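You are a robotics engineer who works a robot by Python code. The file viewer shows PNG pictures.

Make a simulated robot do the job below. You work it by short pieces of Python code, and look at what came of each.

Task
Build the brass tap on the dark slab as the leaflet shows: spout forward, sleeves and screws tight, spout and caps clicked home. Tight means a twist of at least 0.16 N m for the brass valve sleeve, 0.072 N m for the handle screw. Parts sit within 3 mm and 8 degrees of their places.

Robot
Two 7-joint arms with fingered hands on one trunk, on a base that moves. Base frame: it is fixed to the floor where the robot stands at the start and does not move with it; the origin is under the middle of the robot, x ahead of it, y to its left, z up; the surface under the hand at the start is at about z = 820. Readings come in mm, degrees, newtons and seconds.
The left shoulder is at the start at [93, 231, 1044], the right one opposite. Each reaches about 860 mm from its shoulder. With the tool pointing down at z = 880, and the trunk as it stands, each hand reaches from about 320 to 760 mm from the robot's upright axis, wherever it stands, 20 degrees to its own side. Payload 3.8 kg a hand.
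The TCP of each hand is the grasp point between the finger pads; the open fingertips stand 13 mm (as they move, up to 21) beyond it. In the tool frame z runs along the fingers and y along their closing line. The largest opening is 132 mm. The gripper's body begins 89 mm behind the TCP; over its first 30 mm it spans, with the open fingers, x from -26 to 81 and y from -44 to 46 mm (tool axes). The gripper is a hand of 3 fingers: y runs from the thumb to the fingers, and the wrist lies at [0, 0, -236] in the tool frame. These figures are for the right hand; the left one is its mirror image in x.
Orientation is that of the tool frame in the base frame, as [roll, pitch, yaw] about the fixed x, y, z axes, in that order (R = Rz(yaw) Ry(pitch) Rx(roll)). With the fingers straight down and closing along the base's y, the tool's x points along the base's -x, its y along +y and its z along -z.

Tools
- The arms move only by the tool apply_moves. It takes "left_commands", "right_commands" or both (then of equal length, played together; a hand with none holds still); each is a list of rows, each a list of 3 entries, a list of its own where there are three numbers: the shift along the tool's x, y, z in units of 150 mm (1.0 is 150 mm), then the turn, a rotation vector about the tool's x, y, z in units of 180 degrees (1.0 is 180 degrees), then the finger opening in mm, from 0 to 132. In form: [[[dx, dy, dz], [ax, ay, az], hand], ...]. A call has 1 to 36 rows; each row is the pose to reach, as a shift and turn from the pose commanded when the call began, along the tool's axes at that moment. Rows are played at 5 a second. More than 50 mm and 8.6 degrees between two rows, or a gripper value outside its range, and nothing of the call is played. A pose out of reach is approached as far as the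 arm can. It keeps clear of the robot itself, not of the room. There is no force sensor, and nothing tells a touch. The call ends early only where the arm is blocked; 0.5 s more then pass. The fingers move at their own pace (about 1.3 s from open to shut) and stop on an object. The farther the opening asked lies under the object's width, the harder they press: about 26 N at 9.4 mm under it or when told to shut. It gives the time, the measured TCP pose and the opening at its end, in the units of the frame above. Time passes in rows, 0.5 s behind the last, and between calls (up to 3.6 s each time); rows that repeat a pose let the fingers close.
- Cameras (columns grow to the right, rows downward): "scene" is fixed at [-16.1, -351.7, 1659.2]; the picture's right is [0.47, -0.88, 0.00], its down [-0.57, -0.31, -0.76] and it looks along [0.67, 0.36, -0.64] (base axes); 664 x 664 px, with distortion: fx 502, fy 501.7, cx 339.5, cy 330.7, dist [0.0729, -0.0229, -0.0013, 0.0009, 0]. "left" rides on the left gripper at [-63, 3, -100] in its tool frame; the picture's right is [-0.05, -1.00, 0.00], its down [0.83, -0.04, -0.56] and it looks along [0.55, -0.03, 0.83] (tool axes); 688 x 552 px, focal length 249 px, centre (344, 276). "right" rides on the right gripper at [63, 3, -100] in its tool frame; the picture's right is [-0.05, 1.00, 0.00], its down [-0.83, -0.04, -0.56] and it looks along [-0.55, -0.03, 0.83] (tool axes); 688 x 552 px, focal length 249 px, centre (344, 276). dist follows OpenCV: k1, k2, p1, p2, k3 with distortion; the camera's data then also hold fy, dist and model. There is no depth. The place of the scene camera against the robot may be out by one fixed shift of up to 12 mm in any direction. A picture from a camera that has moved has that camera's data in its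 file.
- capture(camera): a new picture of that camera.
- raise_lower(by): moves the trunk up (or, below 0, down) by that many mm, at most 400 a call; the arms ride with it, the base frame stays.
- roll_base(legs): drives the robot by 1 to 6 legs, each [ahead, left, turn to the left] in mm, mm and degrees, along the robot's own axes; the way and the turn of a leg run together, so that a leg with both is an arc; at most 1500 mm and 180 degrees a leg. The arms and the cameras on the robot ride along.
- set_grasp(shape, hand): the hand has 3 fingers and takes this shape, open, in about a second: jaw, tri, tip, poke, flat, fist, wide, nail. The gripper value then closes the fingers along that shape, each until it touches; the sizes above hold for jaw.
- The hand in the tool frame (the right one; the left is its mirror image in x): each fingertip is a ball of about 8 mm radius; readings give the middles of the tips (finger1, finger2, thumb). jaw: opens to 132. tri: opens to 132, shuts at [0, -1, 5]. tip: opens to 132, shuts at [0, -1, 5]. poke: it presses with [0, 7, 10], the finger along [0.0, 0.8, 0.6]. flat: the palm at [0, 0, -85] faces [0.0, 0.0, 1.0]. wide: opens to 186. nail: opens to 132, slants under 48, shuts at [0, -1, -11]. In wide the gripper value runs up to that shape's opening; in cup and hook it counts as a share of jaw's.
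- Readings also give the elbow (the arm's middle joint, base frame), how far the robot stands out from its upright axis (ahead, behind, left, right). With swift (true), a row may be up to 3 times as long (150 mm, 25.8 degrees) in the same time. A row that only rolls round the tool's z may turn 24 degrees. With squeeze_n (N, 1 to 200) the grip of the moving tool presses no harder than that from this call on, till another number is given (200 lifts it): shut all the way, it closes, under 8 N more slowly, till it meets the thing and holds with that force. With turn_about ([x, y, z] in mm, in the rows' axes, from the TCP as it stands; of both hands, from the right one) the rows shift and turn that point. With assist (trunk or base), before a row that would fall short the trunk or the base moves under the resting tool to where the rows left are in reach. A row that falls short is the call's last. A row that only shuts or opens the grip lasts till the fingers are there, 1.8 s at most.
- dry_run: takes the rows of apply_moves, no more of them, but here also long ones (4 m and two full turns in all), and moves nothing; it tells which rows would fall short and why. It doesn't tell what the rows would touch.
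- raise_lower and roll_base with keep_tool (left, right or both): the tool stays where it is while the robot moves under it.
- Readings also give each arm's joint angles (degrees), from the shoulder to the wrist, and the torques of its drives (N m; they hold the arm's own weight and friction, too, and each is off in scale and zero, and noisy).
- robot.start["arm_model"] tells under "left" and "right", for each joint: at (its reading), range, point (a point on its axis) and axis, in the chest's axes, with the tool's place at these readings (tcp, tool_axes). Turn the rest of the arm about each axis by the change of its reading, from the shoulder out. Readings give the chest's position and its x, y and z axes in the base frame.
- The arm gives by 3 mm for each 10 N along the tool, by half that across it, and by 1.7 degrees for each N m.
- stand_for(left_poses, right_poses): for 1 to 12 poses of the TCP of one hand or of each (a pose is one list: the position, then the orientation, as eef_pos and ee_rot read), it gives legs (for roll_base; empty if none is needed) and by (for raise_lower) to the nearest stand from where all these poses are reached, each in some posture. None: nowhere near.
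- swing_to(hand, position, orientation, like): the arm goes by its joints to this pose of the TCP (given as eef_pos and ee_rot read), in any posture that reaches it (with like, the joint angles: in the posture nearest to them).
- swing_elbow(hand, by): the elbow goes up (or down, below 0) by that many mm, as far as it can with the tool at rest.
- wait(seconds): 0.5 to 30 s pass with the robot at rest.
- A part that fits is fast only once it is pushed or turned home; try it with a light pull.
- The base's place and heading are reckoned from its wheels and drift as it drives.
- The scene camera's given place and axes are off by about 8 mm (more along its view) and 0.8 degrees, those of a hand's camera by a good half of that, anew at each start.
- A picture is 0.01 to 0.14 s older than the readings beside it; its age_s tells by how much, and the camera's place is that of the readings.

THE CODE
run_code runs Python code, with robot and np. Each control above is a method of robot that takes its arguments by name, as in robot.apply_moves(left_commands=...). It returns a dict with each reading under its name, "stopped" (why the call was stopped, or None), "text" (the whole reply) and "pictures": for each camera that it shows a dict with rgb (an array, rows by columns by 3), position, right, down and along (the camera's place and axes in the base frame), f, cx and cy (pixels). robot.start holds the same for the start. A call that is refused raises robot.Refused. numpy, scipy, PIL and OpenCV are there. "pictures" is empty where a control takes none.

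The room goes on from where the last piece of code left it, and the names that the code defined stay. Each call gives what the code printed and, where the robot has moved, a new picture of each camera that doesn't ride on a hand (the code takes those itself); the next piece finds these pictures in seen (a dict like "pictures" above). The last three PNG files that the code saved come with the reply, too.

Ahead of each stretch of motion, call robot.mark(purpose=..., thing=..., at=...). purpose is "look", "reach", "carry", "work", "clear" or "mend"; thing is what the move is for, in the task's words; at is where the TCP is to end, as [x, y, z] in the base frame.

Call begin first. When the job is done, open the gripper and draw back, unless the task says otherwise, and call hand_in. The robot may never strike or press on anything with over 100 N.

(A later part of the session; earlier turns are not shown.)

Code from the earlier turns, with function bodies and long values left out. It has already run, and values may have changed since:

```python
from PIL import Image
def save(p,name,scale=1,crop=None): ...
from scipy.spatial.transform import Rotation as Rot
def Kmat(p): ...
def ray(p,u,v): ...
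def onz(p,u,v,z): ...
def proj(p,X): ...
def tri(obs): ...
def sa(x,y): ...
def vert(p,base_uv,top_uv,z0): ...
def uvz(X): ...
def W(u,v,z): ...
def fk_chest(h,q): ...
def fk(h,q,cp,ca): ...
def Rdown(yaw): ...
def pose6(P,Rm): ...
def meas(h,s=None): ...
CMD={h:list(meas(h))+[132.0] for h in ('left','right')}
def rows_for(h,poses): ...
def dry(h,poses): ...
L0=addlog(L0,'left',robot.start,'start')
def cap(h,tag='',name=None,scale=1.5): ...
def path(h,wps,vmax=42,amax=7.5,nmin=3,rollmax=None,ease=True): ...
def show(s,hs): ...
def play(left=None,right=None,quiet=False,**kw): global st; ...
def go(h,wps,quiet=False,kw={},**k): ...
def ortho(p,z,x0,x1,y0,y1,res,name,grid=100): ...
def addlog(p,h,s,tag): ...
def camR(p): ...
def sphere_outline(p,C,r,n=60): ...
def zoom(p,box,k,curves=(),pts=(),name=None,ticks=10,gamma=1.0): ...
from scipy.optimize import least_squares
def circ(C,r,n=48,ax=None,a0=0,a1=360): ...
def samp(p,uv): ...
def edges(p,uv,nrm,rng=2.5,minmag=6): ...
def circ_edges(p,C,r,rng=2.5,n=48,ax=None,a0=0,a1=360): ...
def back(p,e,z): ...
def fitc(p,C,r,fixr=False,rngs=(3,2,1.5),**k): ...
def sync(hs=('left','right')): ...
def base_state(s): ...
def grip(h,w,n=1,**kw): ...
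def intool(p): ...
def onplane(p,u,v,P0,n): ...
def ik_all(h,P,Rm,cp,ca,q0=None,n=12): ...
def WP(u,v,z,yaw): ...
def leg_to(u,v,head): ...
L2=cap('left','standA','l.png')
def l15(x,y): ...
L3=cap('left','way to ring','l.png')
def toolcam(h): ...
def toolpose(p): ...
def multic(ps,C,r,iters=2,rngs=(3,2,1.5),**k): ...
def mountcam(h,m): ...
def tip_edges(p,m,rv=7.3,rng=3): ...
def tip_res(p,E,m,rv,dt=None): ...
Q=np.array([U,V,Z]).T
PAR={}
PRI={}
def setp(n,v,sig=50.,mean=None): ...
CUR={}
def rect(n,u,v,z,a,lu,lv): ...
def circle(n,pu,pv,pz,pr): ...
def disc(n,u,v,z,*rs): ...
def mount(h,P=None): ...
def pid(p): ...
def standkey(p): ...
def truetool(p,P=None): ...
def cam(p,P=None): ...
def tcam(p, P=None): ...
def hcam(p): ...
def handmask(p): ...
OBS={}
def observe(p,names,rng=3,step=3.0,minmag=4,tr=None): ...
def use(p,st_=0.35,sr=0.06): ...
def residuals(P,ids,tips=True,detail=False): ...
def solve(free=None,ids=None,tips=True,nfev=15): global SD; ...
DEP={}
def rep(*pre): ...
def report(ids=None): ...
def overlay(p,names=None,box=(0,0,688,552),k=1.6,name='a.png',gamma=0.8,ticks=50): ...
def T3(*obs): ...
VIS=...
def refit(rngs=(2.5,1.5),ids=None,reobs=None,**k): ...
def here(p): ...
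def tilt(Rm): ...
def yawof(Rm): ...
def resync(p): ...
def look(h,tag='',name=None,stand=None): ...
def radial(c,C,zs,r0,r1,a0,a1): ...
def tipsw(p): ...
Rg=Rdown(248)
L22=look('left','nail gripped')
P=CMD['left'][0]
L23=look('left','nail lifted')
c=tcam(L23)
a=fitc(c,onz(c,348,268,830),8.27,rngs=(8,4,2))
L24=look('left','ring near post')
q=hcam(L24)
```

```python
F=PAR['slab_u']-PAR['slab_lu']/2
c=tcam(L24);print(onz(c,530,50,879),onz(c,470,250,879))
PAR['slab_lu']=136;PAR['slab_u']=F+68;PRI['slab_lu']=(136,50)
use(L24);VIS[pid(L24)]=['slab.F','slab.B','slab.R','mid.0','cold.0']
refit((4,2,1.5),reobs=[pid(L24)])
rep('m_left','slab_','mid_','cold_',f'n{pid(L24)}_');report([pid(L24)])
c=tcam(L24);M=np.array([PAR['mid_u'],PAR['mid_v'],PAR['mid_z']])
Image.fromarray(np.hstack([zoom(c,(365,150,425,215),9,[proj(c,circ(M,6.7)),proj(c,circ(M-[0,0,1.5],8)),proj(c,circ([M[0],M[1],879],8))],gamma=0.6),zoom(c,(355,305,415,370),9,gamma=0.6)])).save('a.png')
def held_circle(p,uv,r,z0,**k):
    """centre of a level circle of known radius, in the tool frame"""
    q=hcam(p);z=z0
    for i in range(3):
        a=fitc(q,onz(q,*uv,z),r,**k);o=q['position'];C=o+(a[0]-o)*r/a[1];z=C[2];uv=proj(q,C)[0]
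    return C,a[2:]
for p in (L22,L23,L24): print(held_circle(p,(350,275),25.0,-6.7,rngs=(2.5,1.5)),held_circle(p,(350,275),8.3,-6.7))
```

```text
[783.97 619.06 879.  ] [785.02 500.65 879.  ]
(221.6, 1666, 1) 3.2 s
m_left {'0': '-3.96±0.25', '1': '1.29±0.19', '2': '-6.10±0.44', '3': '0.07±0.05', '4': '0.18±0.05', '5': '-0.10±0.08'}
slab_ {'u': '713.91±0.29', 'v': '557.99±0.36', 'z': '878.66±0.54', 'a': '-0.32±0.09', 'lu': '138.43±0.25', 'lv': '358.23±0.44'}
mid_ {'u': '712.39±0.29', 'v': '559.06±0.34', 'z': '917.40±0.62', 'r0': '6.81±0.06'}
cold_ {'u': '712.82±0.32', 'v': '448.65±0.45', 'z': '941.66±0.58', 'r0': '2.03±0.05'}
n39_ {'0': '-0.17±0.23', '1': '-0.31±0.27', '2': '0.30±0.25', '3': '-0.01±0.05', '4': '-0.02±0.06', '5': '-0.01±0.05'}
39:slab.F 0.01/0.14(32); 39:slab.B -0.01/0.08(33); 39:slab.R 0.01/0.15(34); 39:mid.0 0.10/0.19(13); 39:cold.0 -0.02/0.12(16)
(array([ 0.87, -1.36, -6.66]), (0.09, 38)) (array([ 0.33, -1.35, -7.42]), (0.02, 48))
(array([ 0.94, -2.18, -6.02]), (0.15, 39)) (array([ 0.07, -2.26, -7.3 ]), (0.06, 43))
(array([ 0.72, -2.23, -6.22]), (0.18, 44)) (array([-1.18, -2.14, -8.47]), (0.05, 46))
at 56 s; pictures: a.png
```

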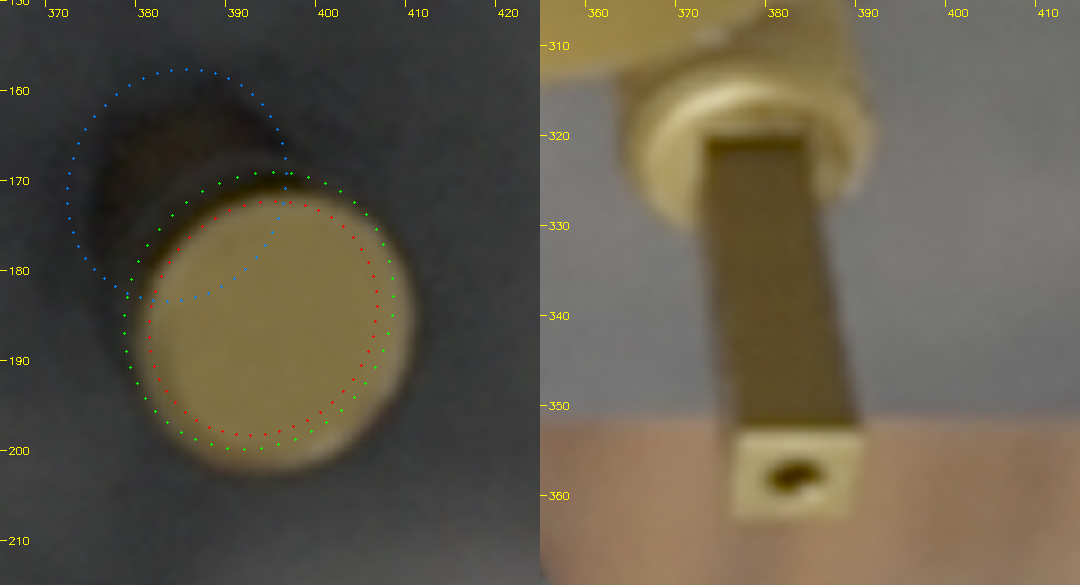

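```python
PAR.update(mid_u=713.7,mid_v=558.0,mid_z=916.0,mid_r0=7.8)
refit((1.5,1.5),reobs=[pid(L2),pid(L3),pid(L24)])
rep('m_left','slab_','mid_','cold_',f'n{pid(L24)}_');report([pid(L24)])
ims=[]
M=np.array([PAR['mid_u'],PAR['mid_v'],PAR['mid_z']])
for p in (L2,L3,L24):
    c=tcam(p);x,y=proj(c,M)[0];ims.append(zoom(c,(x-32,y-25,x+18,y+25),8,[proj(c,circ(M,PAR['mid_r0'])),proj(c,circ([M[0],M[1],879],7.7))],gamma=0.6)[:390,:390])
Image.fromarray(np.hstack(ims)).save('a.png')
```

```text
(226.6, 1686, 2) 1.7 s
m_left {'0': '-3.94±0.25', '1': '1.16±0.19', '2': '-6.14±0.44', '3': '0.06±0.05', '4': '0.16±0.05', '5': '-0.04±0.08'}
slab_ {'u': '714.02±0.29', 'v': '557.89±0.36', 'z': '878.63±0.54', 'a': '-0.40±0.09', 'lu': '138.58±0.26', 'lv': '358.31±0.45'}
mid_ {'u': '713.40±0.30', 'v': '558.23±0.34', 'z': '917.52±0.63', 'r0': '7.85±0.06'}
cold_ {'u': '712.76±0.32', 'v': '448.37±0.46', 'z': '941.53±0.58', 'r0': '2.03±0.05'}
n39_ {'0': '-0.10±0.24', '1': '-0.23±0.27', '2': '0.43±0.26', '3': '-0.02±0.05', '4': '-0.03±0.06', '5': '-0.03±0.05'}
39:slab.F -0.00/0.13(32); 39:slab.B 0.00/0.07(33); 39:slab.R -0.01/0.17(34); 39:mid.0 0.12/0.13(31); 39:cold.0 -0.05/0.17(16)
at 56 s; pictures: a.png
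```

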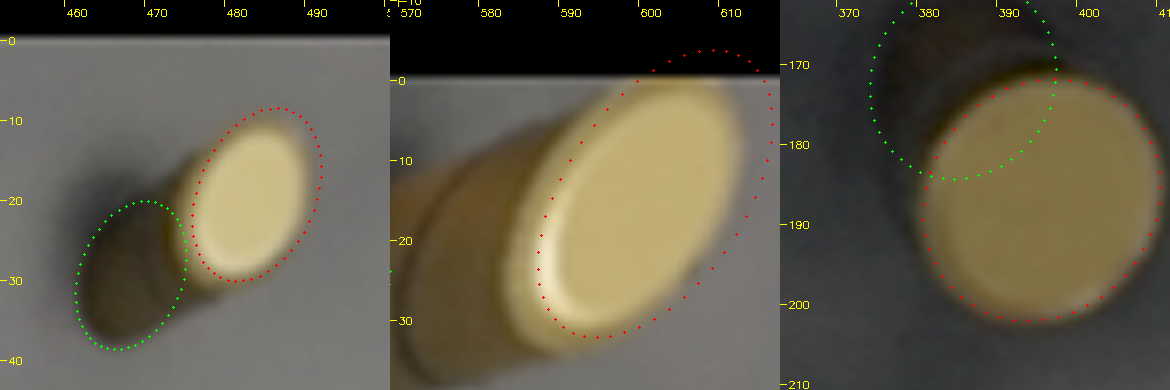

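```python
MID=np.array([713.8,557.9,917.0])
def tcp_for(target_uvz,off_tool,Rm): return Q@np.array(target_uvz,float)-Rm@np.array(off_tool,float)
resync(L24)
ringoff=np.array([0.8,-2.25,2.0])
Pt=tcp_for(MID+[0,0,5],ringoff,Rg)
r=go('left',[(Pt+W(-3,-3,10),Rg,0),(Pt,Rg,0)],vmax=14)
L25=look('left','ring over post')
C,_=held_circle(L25,(350,275),25.0,-6.3,rngs=(2.5,1.5));print(C,_)
T,Rm=truetool(L25);print('ring bottom centre',Q.T@(T+Rm@(C+[0,0,8.3])))
c=tcam(L25);zoom(c,(300,225,400,325),9,[proj(c,circ(MID,6.3)),proj(c,circ(MID-[0,0,1.5],7.7))],gamma=0.6,name='a.png')
```

```text
left t 57.2 pos [855.7 296.5 925.8] rot [-179.5, 0.2, -111.7] w 44.0 err [ 0.94 -0.2   1.8 ] rerr [-0.0, -0.54, 0.3] q [118.9, 63.6, -94.2, 90.7, -74.7, 79.0, 47.9] elbow [724.9, 563.2, 1209.7]
ring over post # 40 tool uvz [711.38 558.64 924.87] err uvz [-0.21 -0.18  0.87] tilt [-0.5  -0.22] yaw 248.31 w 44.0
[ 0.81 -2.13 -5.98] (0.2, 40)
ring bottom centre [713.49 557.74 922.56]
at 57 s; pictures: scene, a.png
```

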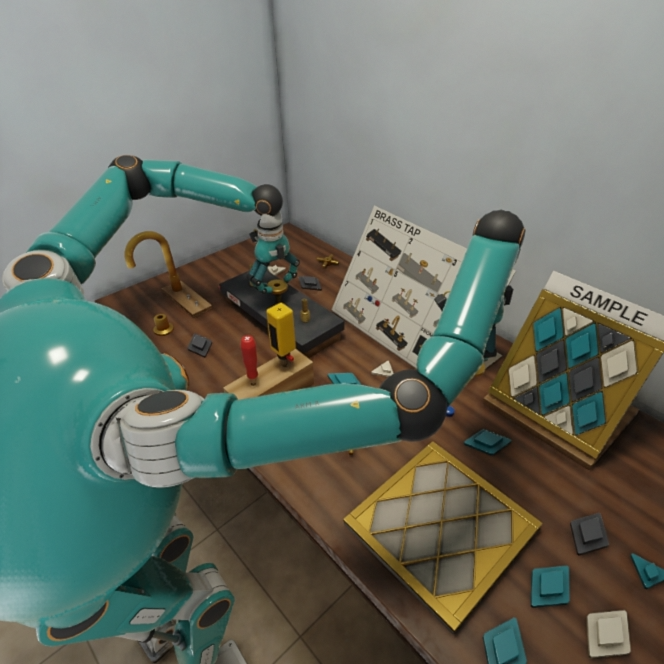

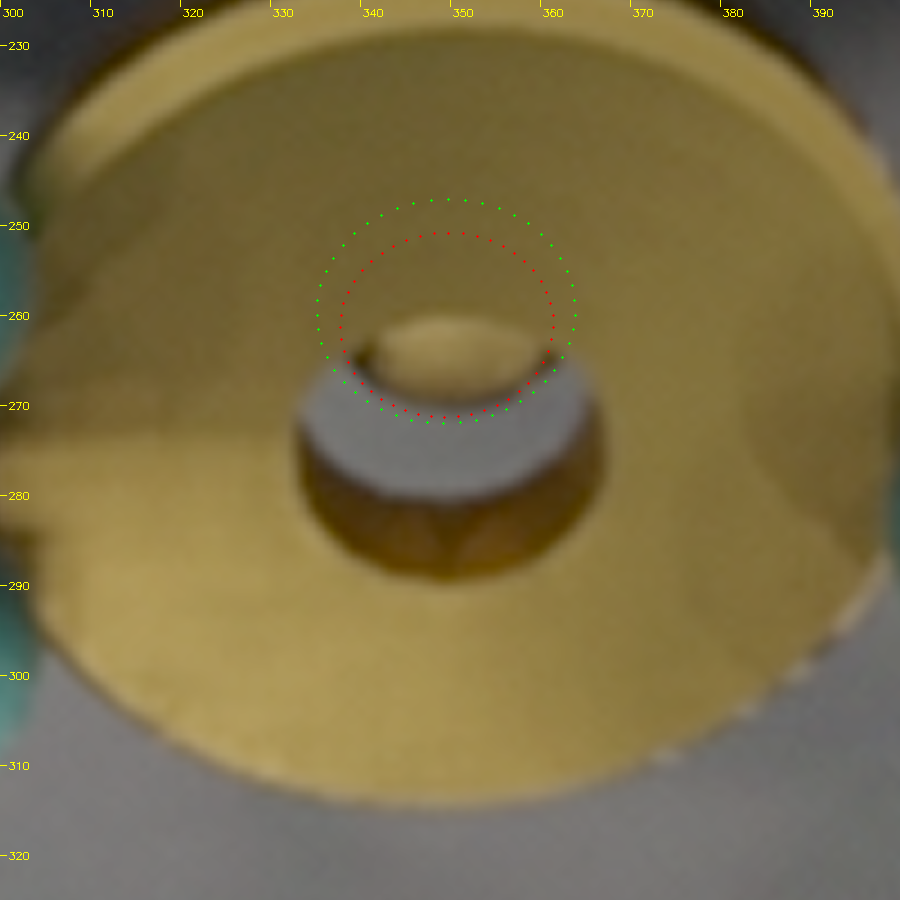

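```python
P=CMD['left'][0]+W(0.3,0.4,0)
r=go('left',[(P+[0,0,-17],Rg,0)],vmax=4)
L26=look('left','ring on post')
C,_=held_circle(L26,(350,275),25.0,-6.3,rngs=(2.5,1.5));print(C,_)
T,Rm=truetool(L26);print('ring bottom centre',Q.T@(T+Rm@(C+[0,0,8.3])))
c=tcam(L26);zoom(c,(280,215,420,325),7,[proj(c,circ(MID,6.3)),proj(c,circ(MID-[0,0,1.5],7.7))],gamma=0.6,name='a.png')
```

```text
left t 58.5 pos [856.9 296.8 908.6] rot [-179.5, 0.2, -111.7] w 44.0 err [ 1.73 -0.18  1.6 ] rerr [-0.0, -0.54, 0.3] q [117.2, 63.2, -94.6, 90.8, -75.9, 77.4, 48.2] elbow [725.0, 560.4, 1202.9]
ring on post # 41 tool uvz [712.59 559.58 908.64] err uvz [0.69 0.36 1.64] tilt [-0.48 -0.15] yaw 248.33 w 44.0
[ 0.44 -2.28 -6.66] (0.19, 42)
ring bottom centre [714.86 559.04 907.02]
at 58 s; pictures: scene, a.png
```

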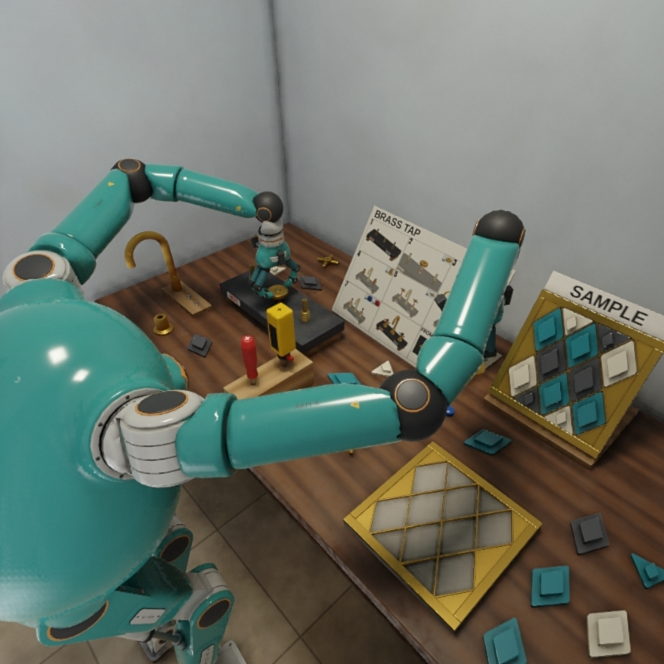

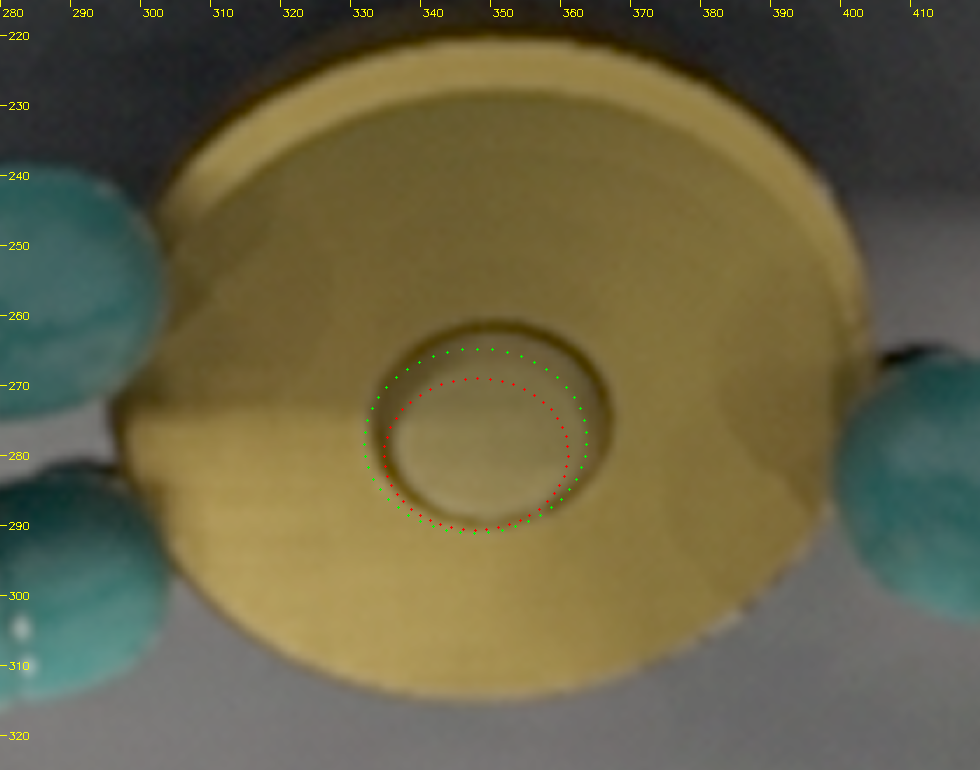

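```python
P=CMD['left'][0].copy();P[2]=877.5
r=go('left',[(P+W(-0.4,-0.4,0),Rg,0)],vmax=6)
L27=look('left','ring down')
C,_=held_circle(L27,(350,275),25.0,-6.3,rngs=(2.5,1.5));print(C,_)
T,Rm=truetool(L27);print('ring bottom centre',Q.T@(T+Rm@(C+[0,0,8.3])))
c=tcam(L27);zoom(c,(280,205,420,345),6,[proj(c,circ(MID,6.3)),proj(c,circ(MID-[0,0,1.5],7.7))],gamma=0.6,name='a.png')
```

```text
left t 59.9 pos [856.6 296.4 883.9] rot [-179.6, 0.0, -111.7] w 44.0 err [ 1.94 -0.33  6.4 ] rerr [-0.15, -0.37, 0.3] q [114.6, 62.3, -95.0, 90.6, -77.6, 74.8, 48.5] elbow [731.3, 558.7, 1188.4]
ring down # 42 tool uvz [712.65 558.46 882.37] err uvz [ 1.16 -0.36  4.87] tilt [-0.53  0.06] yaw 248.34 w 44.0
[ 0.71 -1.79 -6.42] (0.14, 35)
ring bottom centre [714.42 557.67 880.5 ]
at 60 s; pictures: scene, a.png
```

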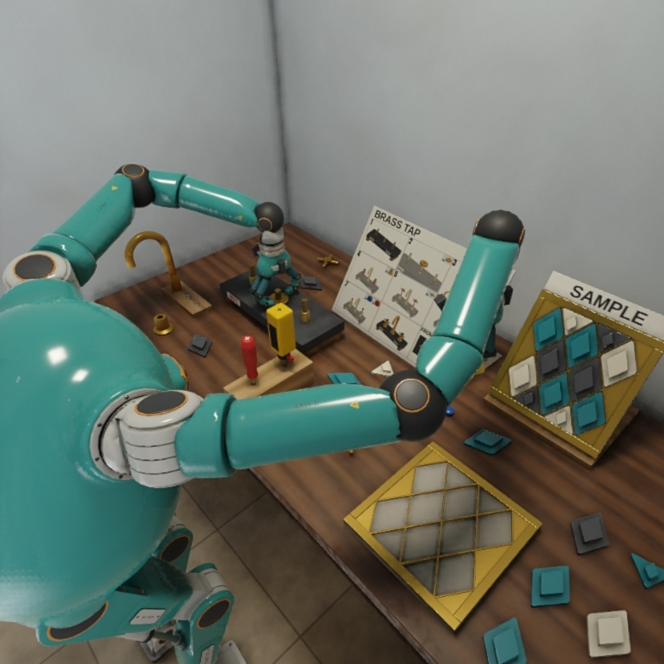

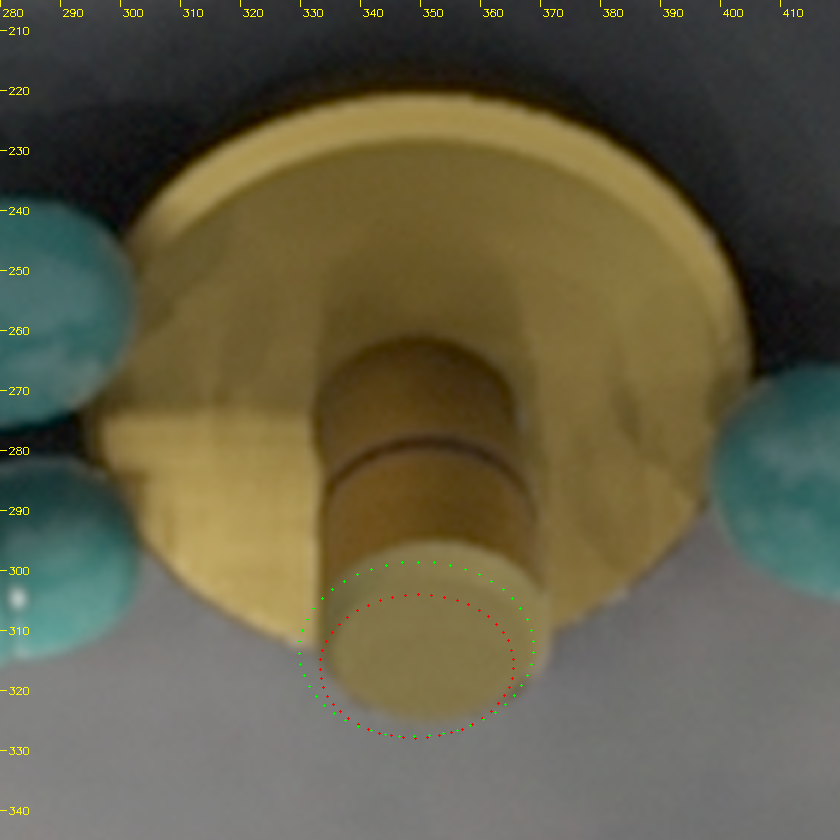

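```python
robot.mark(purpose='clear',thing='brass ring (flange) for the spout',at=[float(x) for x in W(700,575,985)])
P=CMD['left'][0].copy()
pp=[(P+[0,0,3],Rg,48),(P+[0,0,6],Rg,54),(P+[0,0,9],Rg,58),(P+[0,0,14],Rg,62)]
CMDsave=list(CMD['left']);CMD['left']=list(pp[-1])
pp+=path('left',[(P+[0,0,60],Rdown(243),70),(W(712,585,1000),Rdown(222),90)],vmax=30);CMD['left']=CMDsave
r=play(left=pp,squeeze_n=200)
L28=look('left','ring placed')
overlay(L28,['slab.F','slab.L','slab.R','slab.B','mid.0','cold.0'],name='l.png')
```

```text
left t 62.2 pos [ 865.3  322.9 1002.3] rot [-179.8, 0.0, -137.8] w 88.2 err [1.63 1.58 2.3 ] rerr [-0.15, -0.13, 0.2] q [121.3, 67.4, -88.5, 87.1, -71.8, 88.9, 17.0] elbow [711.8, 579.7, 1236.8]
ring placed # 43 tool uvz [ 712.76  586.93 1003.87] err uvz [0.76 1.93 3.87] tilt [-0.13  0.14] yaw 222.37 w 88.2
at 62 s; pictures: scene, l.png
```

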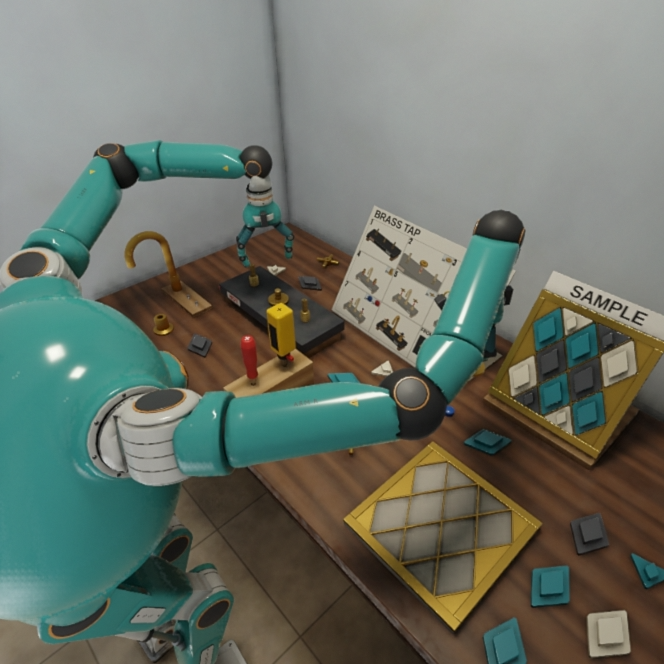

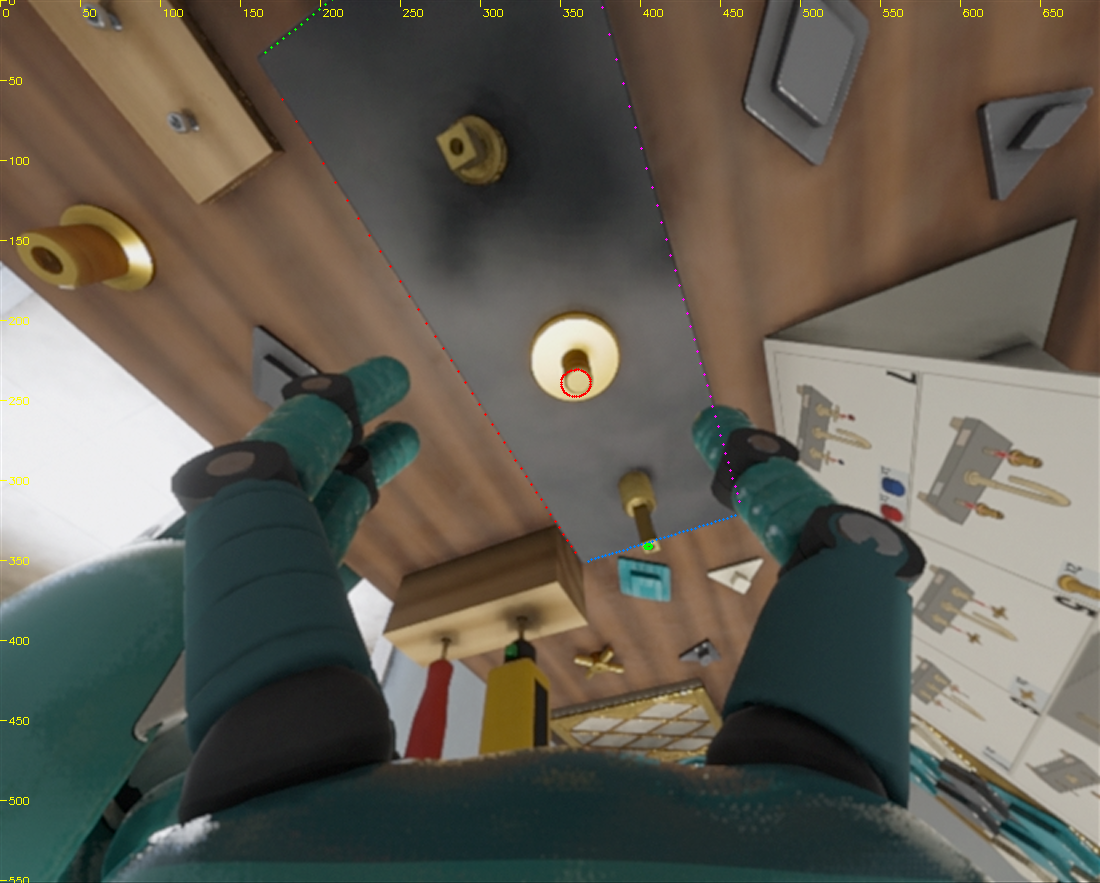

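```python
X_,res=T3((L2,(379.7,5.5)),(L28,(285,91)));print('hot',X_,res)
disc('hot',*X_,2.0)
X_,res=T3((L2,(308.5,152.3)),(L28,(110.5,76.5)));print('screw1',X_,res)
disc('sc1',*X_,4.0)
print('screw2',onz(tcam(L2),281,150.8,X_[2]))
pc=[T3((L2,a),(L28,b)) for a,b in (((326.8,171.5),(124,126.5)),((327,130.5),(173,93.5)))];print(pc)
zp=np.mean([p[0][2] for p in pc]);print(onz(tcam(L2),214.5,124.7,zp),onz(tcam(L2),240,149,zp))
for k,x in zip(('u','v','z'),(713.8,557.9,888)): setp('rp_'+k,x)
setp('rp_r0',25.,0.15);circle('rp.0','rp_u','rp_v','rp_z','rp_r0')
setp('mid_z',915.3);PAR['mid_r0']=7.7
for p in (L27,L28): use(p)
VIS[pid(L2)]=[n for n in VIS[pid(L2)] if n!='mid.0']+['hot.0'];OBS.pop((pid(L2),'mid.0'),None)
VIS[pid(L3)]=[n for n in VIS[pid(L3)] if n!='mid.0'];OBS.pop((pid(L3),'mid.0'),None)
VIS[pid(L28)]=['slab.F','slab.B','slab.R','slab.L','cold.0','hot.0','rp.0','sl1.0','sl1.1','block.L','block.R','block.F','block.B','edge.0']
VIS[pid(L27)]=['slab.F','slab.B','mid.0','rp.0']
refit((2.5,1.5,1.5),reobs=[pid(L2),pid(L24),pid(L27),pid(L28)])
rep('m_left','slab_','mid_','cold_','hot_','rp_','sl1_','edge_',f'n{pid(L28)}_',f'n{pid(L27)}_');report([pid(L27),pid(L28)])
Image.fromarray(np.hstack([zoom(L28,(40,0,140,100),6),zoom(L28,(255,50,335,150),6)])).save('a.png')
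zoom(L2,(160,110,340,270),6,name='b.png',gamma=0.8)
```

```text
hot [714.8  668.21 937.31] [0.6, 0.6]
screw1 [574.06 751.86 842.12] [0.2, 0.2]
screw2 [574.52 794.48 842.12]
[(array([545.  , 724.44, 831.58]), [0.8, 0.8]), (array([604.01, 724.52, 825.4 ]), [1.0, 1.0])]
[605.1  895.38 828.49] [572.91 862.93 828.49]
(310.8, 2190, 1) 4.3 s
m_left {'0': '-3.73±0.24', '1': '1.33±0.18', '2': '-6.18±0.43', '3': '0.11±0.04', '4': '0.09±0.04', '5': '-0.06±0.07'}
slab_ {'u': '714.10±0.21', 'v': '557.85±0.29', 'z': '878.93±0.50', 'a': '-0.38±0.07', 'lu': '138.25±0.17', 'lv': '358.53±0.36'}
mid_ {'u': '714.60±0.22', 'v': '556.23±0.40', 'z': '911.74±0.66', 'r0': '8.20±0.06'}
cold_ {'u': '713.23±0.27', 'v': '448.05±0.40', 'z': '941.70±0.52', 'r0': '2.04±0.05'}
hot_ {'u': '715.19±0.25', 'v': '667.93±0.26', 'z': '939.52±0.72', 'r0': '2.43±0.05'}
rp_ {'u': '714.00±0.22', 'v': '557.63±0.40', 'z': '888.34±0.72', 'r0': '25.20±0.12'}
sl1_ {'u': '463.37±0.39', 'v': '734.44±0.33', 'z': '860.83±0.63', 'r0': '7.40±0.07', 'r1': '14.31±0.08'}
edge_ {'u': '384.15±0.42', 'a': '0.37±0.07', 'z': '817.53±0.74'}
n43_ {'0': '-0.30±0.20', '1': '-0.17±0.23', '2': '-0.56±0.19', '3': '-0.01±0.04', '4': '0.02±0.04', '5': '-0.03±0.03'}
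n42_ {'0': '-0.28±0.19', '1': '0.54±0.24', '2': '0.09±0.19', '3': '0.10±0.05', '4': '-0.01±0.05', '5': '0.02±0.04'}
42:slab.F 0.03/0.16(26); 42:slab.B 0.10/0.11(37); 42:mid.0 -0.08/0.18(35); 42:rp.0 -0.08/0.13(35); 43:slab.F -0.15/0.18(60); 43:slab.B -0.16/0.17(22); 43:slab.R 0.02/0.14(30); 43:slab.L -0.05/0.09(15); 43:cold.0 -0.07/0.38(16); 43:hot.0 0.03/0.06(16); 43:rp.0 0.32/0.32(54); 43:sl1.0 -0.06/0.09(19); 43:sl1.1 -0.05/0.13(34); 43:block.L -0.02/0.03(35); 43:block.R 0.05/0.10(27); 43:block.F 0.03/0.04(16); 43:block.B 0.12/0.12(16); 43:edge.0 0.11/0.15(22)
at 62 s; pictures: a.png, b.png
```

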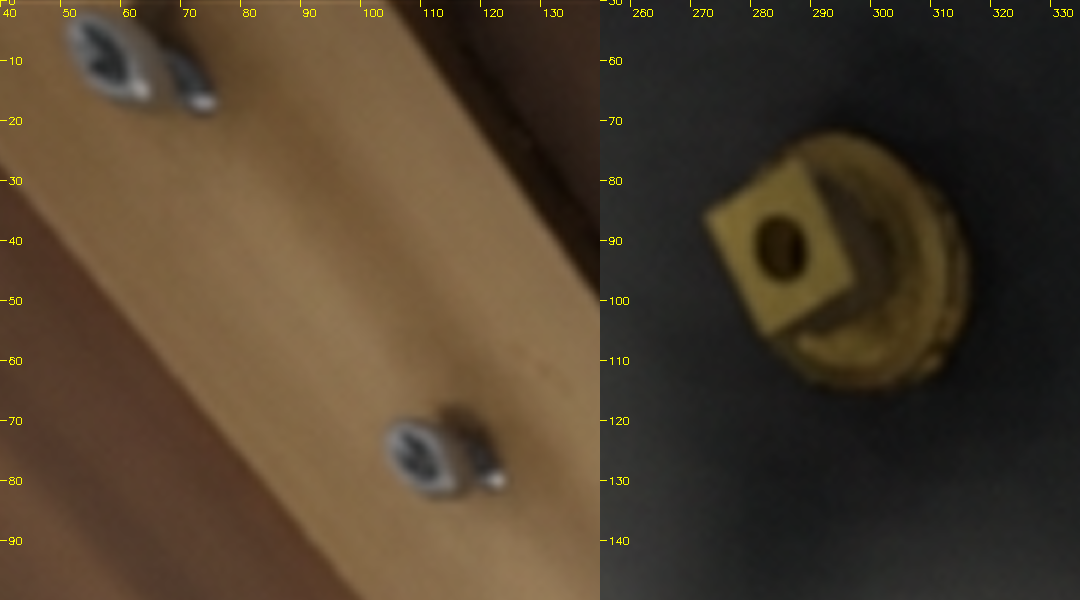

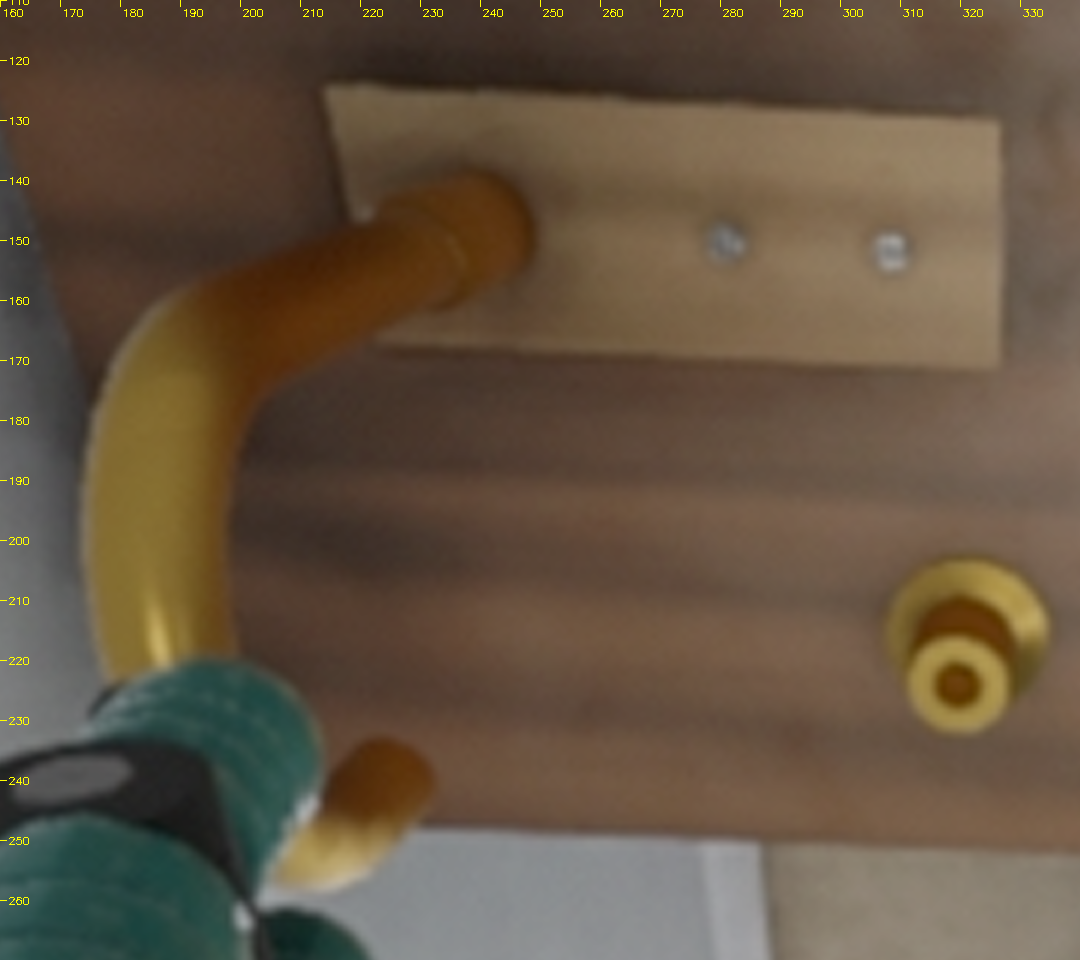

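```python
c=tcam(L2)
print('table left end',[onz(c,*l15(*q),821) for q in ((179,5),(255,255))])
print('baseboard foot',[onz(c,*l15(*q),0) for q in ((431,380),(455,670))])
c0=tcam(L0);print('baseboard foot L0',[onz(c0,*l15(*q),0) for q in ((310,30),(292,320))])
print('baseboard top',[onz(c,*l15(*q),100) for q in ((416,380),(445,670))])
def spout_axis(b,yaw,H=145,Ra=50,drop=30,n=14):
    d=np.array([np.cos(np.radians(yaw)),np.sin(np.radians(yaw)),0])
    pts=[np.array(b)+[0,0,z] for z in np.linspace(0,H,n)]
    pts+=[np.array(b)+[0,0,H]+d*Ra*(1-np.cos(a))+np.array([0,0,Ra*np.sin(a)]) for a in np.linspace(0,np.pi,n)[1:]]
    pts+=[pts[-1]-[0,0,z] for z in np.linspace(0,drop,4)[1:]]
    return np.array(pts)
sp=spout_axis([573.5,863,829],180)
zoom(c,(160,110,340,270),6,[proj(c,sp)],name='b.png',gamma=0.8)
Sx=cap('scene');Sx['rgb']=seen['scene']['rgb']
def scam(p):
    q=dict(p)
    for k in ('position','right','down','along'): q[k]=Q.T@np.array(p[k])
    return q
cs=scam(Sx)
# fit the scene camera to points known from the hand camera
K3=np.array([[715.2,667.9,940.5],[714.1,557.7,915],[713.2,448,940.5],[645.1+1.2,737.5,879],[645.1-1.2,379,879],[783.2-1.2,378,879],[463.4,734.4,860.8],[574,751.9,842],[574.5,794.5,842],[428.5,381,890.4],[618.5,309,890.4],[428,310.3,890.4]])
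def sb(x,y): return (205+x/7-0.43,250+y/7-0.43)
K2=np.array([sb(330,105),sb(511,283),sb(697,348),sb(102,243),sb(680,668),sb(975,497),sa(252,510),sa(433,441),sa(392,408),sb(131,962),sb(760,786),sb(266,1088)])
def scfit(x):
    q=dict(cs);Rm=Rot.from_rotvec(x[3:]*1e-2).as_matrix();q['position']=cs['position']+x[:3]
    for k in ('right','down','along'): q[k]=Rm@cs[k]
    return q
s=least_squares(lambda x: np.r_[(proj(scfit(x),K3)-K2).ravel()/0.4,x[:3]/12,x[3:]/1.5],np.zeros(6));print(s.x,s.fun[:24]*0.4)
SCX=s.x
def scene_cam(rgb):
    q=scfit(SCX);q['rgb']=rgb;q.pop('f32',None);return q
q=scene_cam(seen['scene']['rgb'])
zoom(q,(110,215,220,325),9,[proj(q,sp)],name='a.png')
```

```text
table left end [array([732.92, 985.99, 821.  ]), array([535.55, 990.97, 821.  ])]
baseboard foot [array([-71.19, 998.79,   0.  ]), array([-2548.98,  1037.79,     0.  ])]
baseboard foot L0 [array([390.88, 996.36,   0.  ]), array([-333.61,  989.15,    0.  ])]
baseboard top [array([ -17.98, 1028.57,  100.  ]), array([-2301.66,  1080.54,   100.  ])]
[-2.03 -2.26  4.17  1.36 -0.18 -1.02] [ 0.01  0.38  0.02 -0.08 -0.05  0.75 -0.02 -0.86  0.22  0.25  0.38 -0.12  0.2   0.59 -0.33 -0.12 -0.07 -0.12  0.05 -0.11 -0.15 -0.54 -0.23 -0.03]
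at 62 s; pictures: b.png, a.png
```

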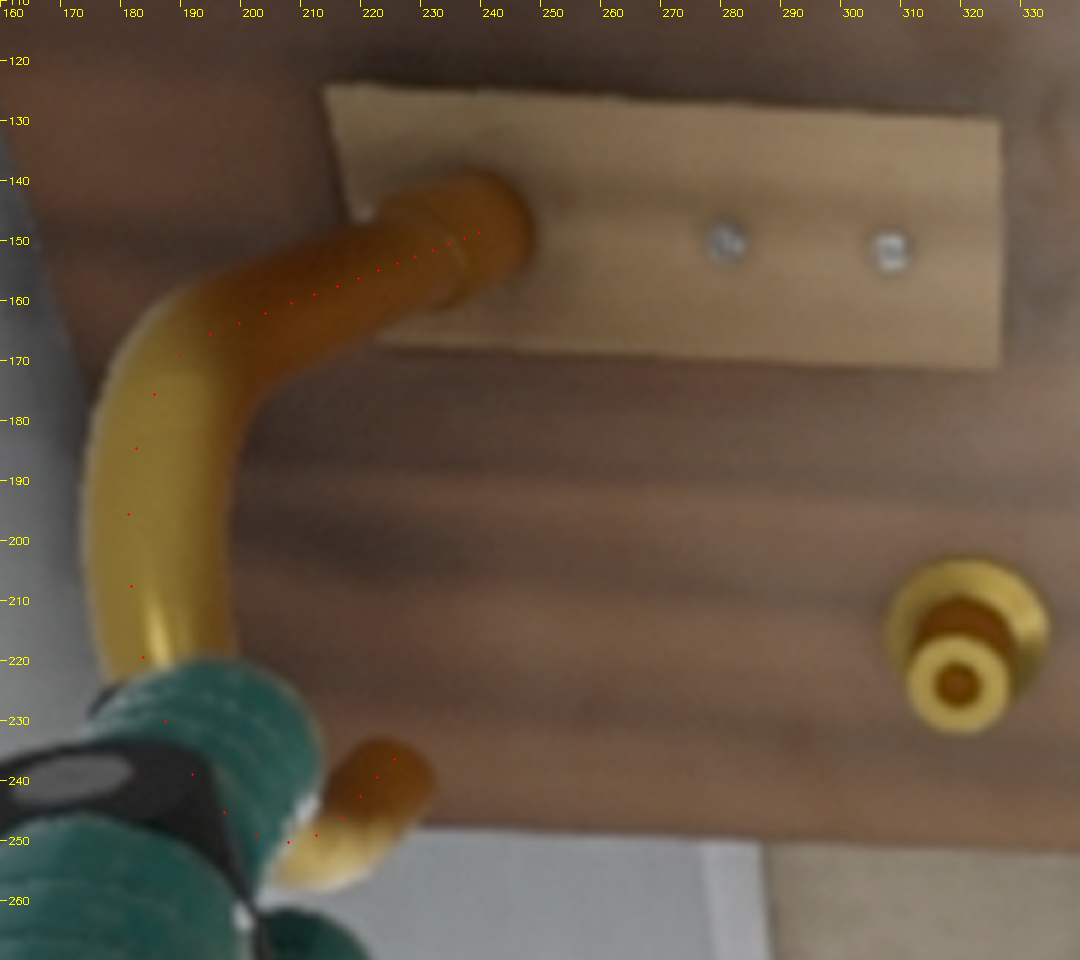

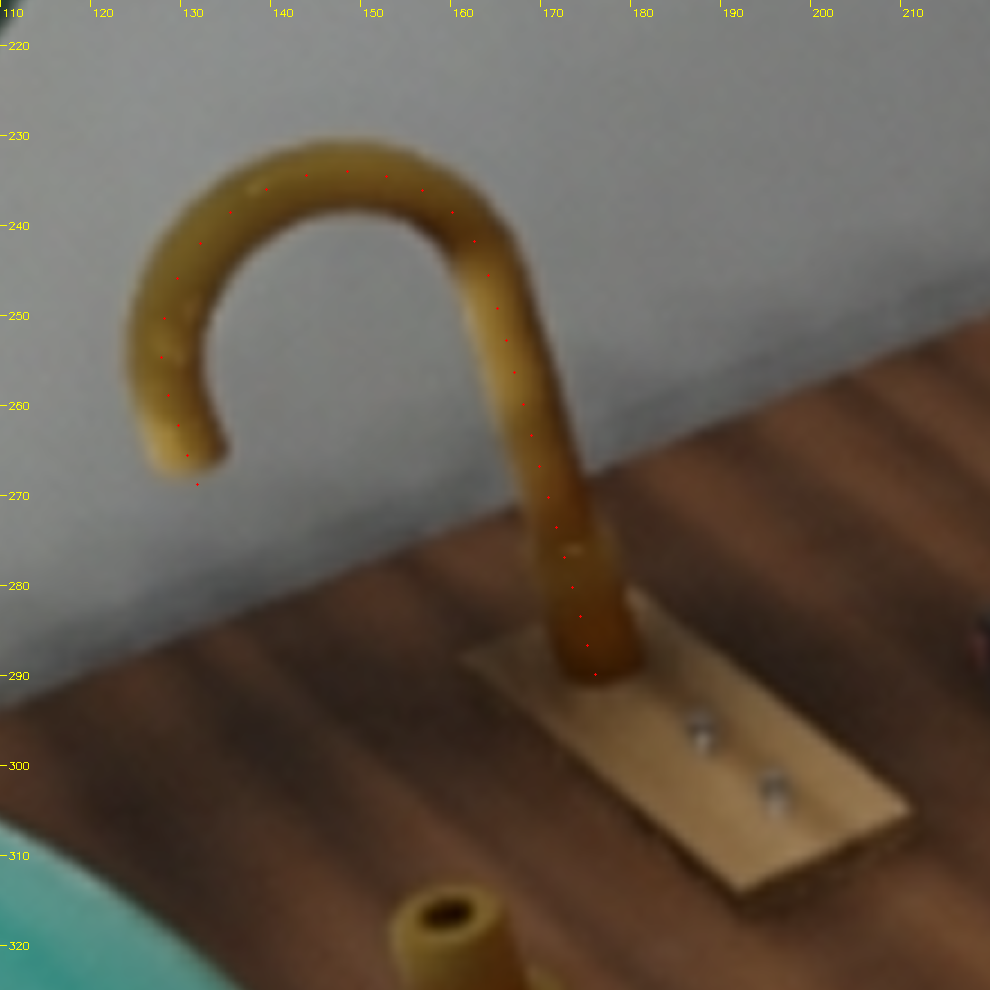

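```python
robot.mark(purpose='reach',thing='spout',at=[float(x) for x in W(574.5,861,968)])
st=robot.set_grasp(shape='jaw',hand='left');CMD['left'][2]=132
resync(L28)
wp=[(W(680,720,1050),Rdown(190),90),(W(606,850,1045),Rdown(161),56)]
print(dry('left',wp+[(W(574.5,861,968),Rdown(161),50)]))
r=go('left',wp,vmax=36)
L29=look('left','behind spout');print(uvz(st['left_elbow']),st['stands out'])
c=tcam(L29);zoom(c,(0,0,688,552),1.6,[proj(c,spout_axis([574.5,861,832],180,143,49,20))],name='l.png',ticks=50,gamma=0.8)
```

```text
every row is in reach
left fingertips at the last pose, as now bent (base frame): [[860.0, 691.0, 963.0], [837.0, 700.0, 963.0], [800.0, 556.0, 964.0]]
left t 65.5 pos [ 850.5  606.9 1047.5] rot [-180.0, 0.1, 160.7] w 57.1 err [0.78 0.5  2.5 ] rerr [-0.03, -0.09, -0.3] q [113.2, 104.4, -80.2, 92.2, -73.3, 99.2, -74.9] elbow [592.8, 745.0, 1227.3]
behind spout # 44 tool uvz [ 605.35  849.54 1046.65] err uvz [-0.65 -0.46  1.65] tilt [0.14 0.04] yaw 160.79 w 57.1
[ 317.96  897.41 1227.3 ] [635.0, 280.0, 601.0, 509.0]
at 65 s; pictures: scene, l.png
```

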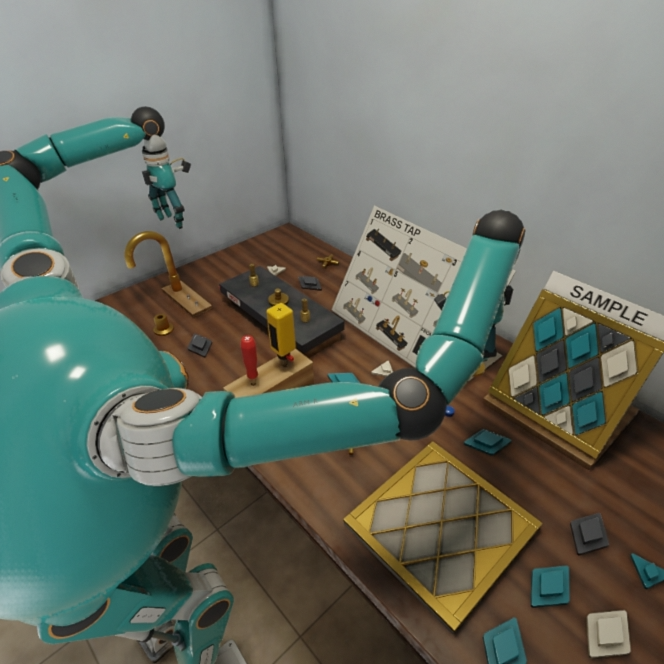

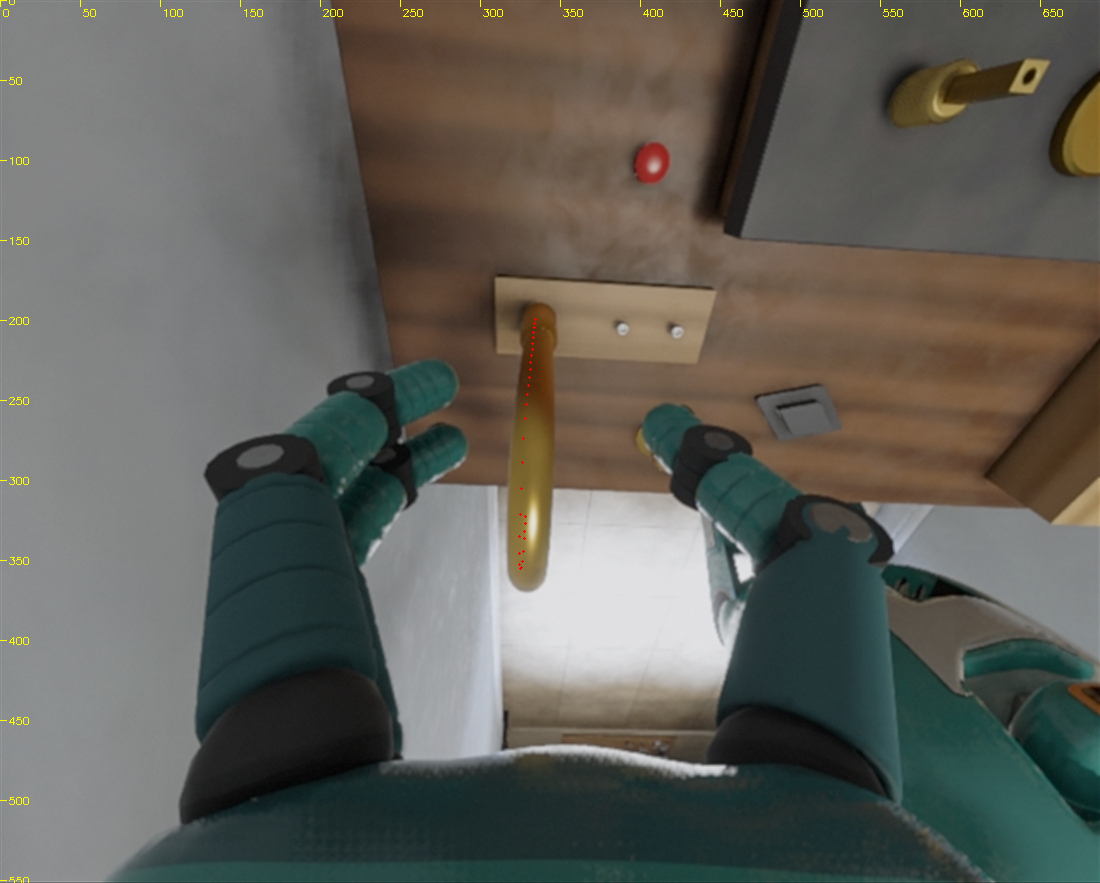

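```python
CAMPOS=[np.zeros(3)]
_tcam=tcam
def tcam(p,P=None):
    q=_tcam(p,P);CAMPOS[0]=q['position'];return q
def sil(A,T,r,sg):
    d=A-CAMPOS[0];d=d-(d*T).sum(1)[:,None]*T;D=np.linalg.norm(d,axis=1)[:,None];d=d/D
    n=np.cross(T,d);k=np.clip(r/D,0,0.99)
    return A+r*(sg*n*np.sqrt(1-k*k)-d*k)
def spoutmodel(n,u,v,z,yaw=180):
    for k,x in zip(('u','v','z','a','tu','tv'),(u,v,z,yaw,0,0)): setp(n+'_'+k,x,50 if k not in('tu','tv') else 2)
    def fr(P):
        Rm=Rot.from_rotvec(np.radians([-P[n+'_tv'],P[n+'_tu'],0])).as_matrix()@Rot.from_euler('z',P[n+'_a'],degrees=True).as_matrix()
        return np.array([P[n+'_u'],P[n+'_v'],P[n+'_z']]),Rm
    def line(P,t,z0,z1,r,sg):
        b,Rm=fr(P);return sil(b+np.outer(z0+(z1-z0)*t,Rm[:,2]),np.tile(Rm[:,2],(len(t),1)),r,sg)
    def arc(P,t,sg):
        b,Rm=fr(P);a=t*np.pi*0.95;Ra=P['spg_R']
        A=np.c_[Ra*(1-np.cos(a)),0*a,P['spg_H']+Ra*np.sin(a)];T=np.c_[np.sin(a),0*a,np.cos(a)]
        return sil(b+A@Rm.T,T@Rm.T,P['spg_r'],sg)
    def rim(P,t):
        b,Rm=fr(P);d=Rm.T@(CAMPOS[0]-b);a=np.arctan2(d[1],d[0])+(t-0.5)*np.radians(150)
        return b+np.c_[np.cos(a),np.sin(a),0*a]@Rm.T*P['spg_rc']
    for sg,s_ in ((1,'a'),(-1,'b')):
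        CUR[f'{n}.t{s_}']=lambda P,t,sg=sg: line(P,t,70,P['spg_H'],P['spg_r'],sg)
        CUR[f'{n}.c{s_}']=lambda P,t,sg=sg: line(P,t,3,32,P['spg_rc'],sg)
        CUR[f'{n}.a{s_}']=lambda P,t,sg=sg: arc(P,t,sg)
    CUR[n+'.rim']=rim;DEP[n]=('spg',)
    return fr
for k,x in dict(R=49,H=143,r=9,rc=13).items(): setp('spg_'+k,x,10)
spfr=spoutmodel('sp',574.5,858.5,832)
rect('plate',574.5,808,832,-0.4,59,170)
c=tcam(L29)
X_,res=T3((L2,(281,150.8)),(L29,(389,204.5)),(L28,(57,9.5)));print('screw2',X_,res);disc('sc2',*X_,4.0)
X_,res=T3((L2,(308.5,152.3)),(L28,(110,76.5)),(L29,(423.3,206.5)));print('screw1',X_,res);disc('sc1',*X_,4.0)
X_,res=T3((L2,(280,63)),(L29,(407.5,101.5)));print('red',X_,res)
print([T3((L2,a),(L29,b)) for a,b in (((326.8,171.5),(436.5,226)),((327,130.5),(447,180.5)),((214.5,124.7),(310,172.5)))])
use(L29)
SPC=['sp.ta','sp.tb','sp.ca','sp.cb','sp.aa','sp.ab','sp.rim']
Image.fromarray(np.hstack([overlay(L29,SPC+['plate.F','plate.B','plate.L','plate.R','sc1.0','sc2.0'],(290,160,460,380),4,None,ticks=20),overlay(L2,SPC+['plate.F','plate.B','plate.L','plate.R','sc1.0','sc2.0'],(165,80,335,300),4,None,ticks=20)])).save('a.png')
```

```text
screw2 [575.8  793.02 846.58] [0.6, 0.6, 0.8]
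screw1 [575.47 750.21 846.47] [1.1, 1.1, 1.0]
red [681.1  786.74 833.33] [0.0, 0.0]
[(array([546.71, 722.96, 838.56]), [0.5, 0.5]), (array([604.42, 723.05, 833.47]), [0.1, 0.1]), (array([606.28, 890.54, 838.91]), [0.5, 0.5])]
at 65 s; pictures: a.png
```

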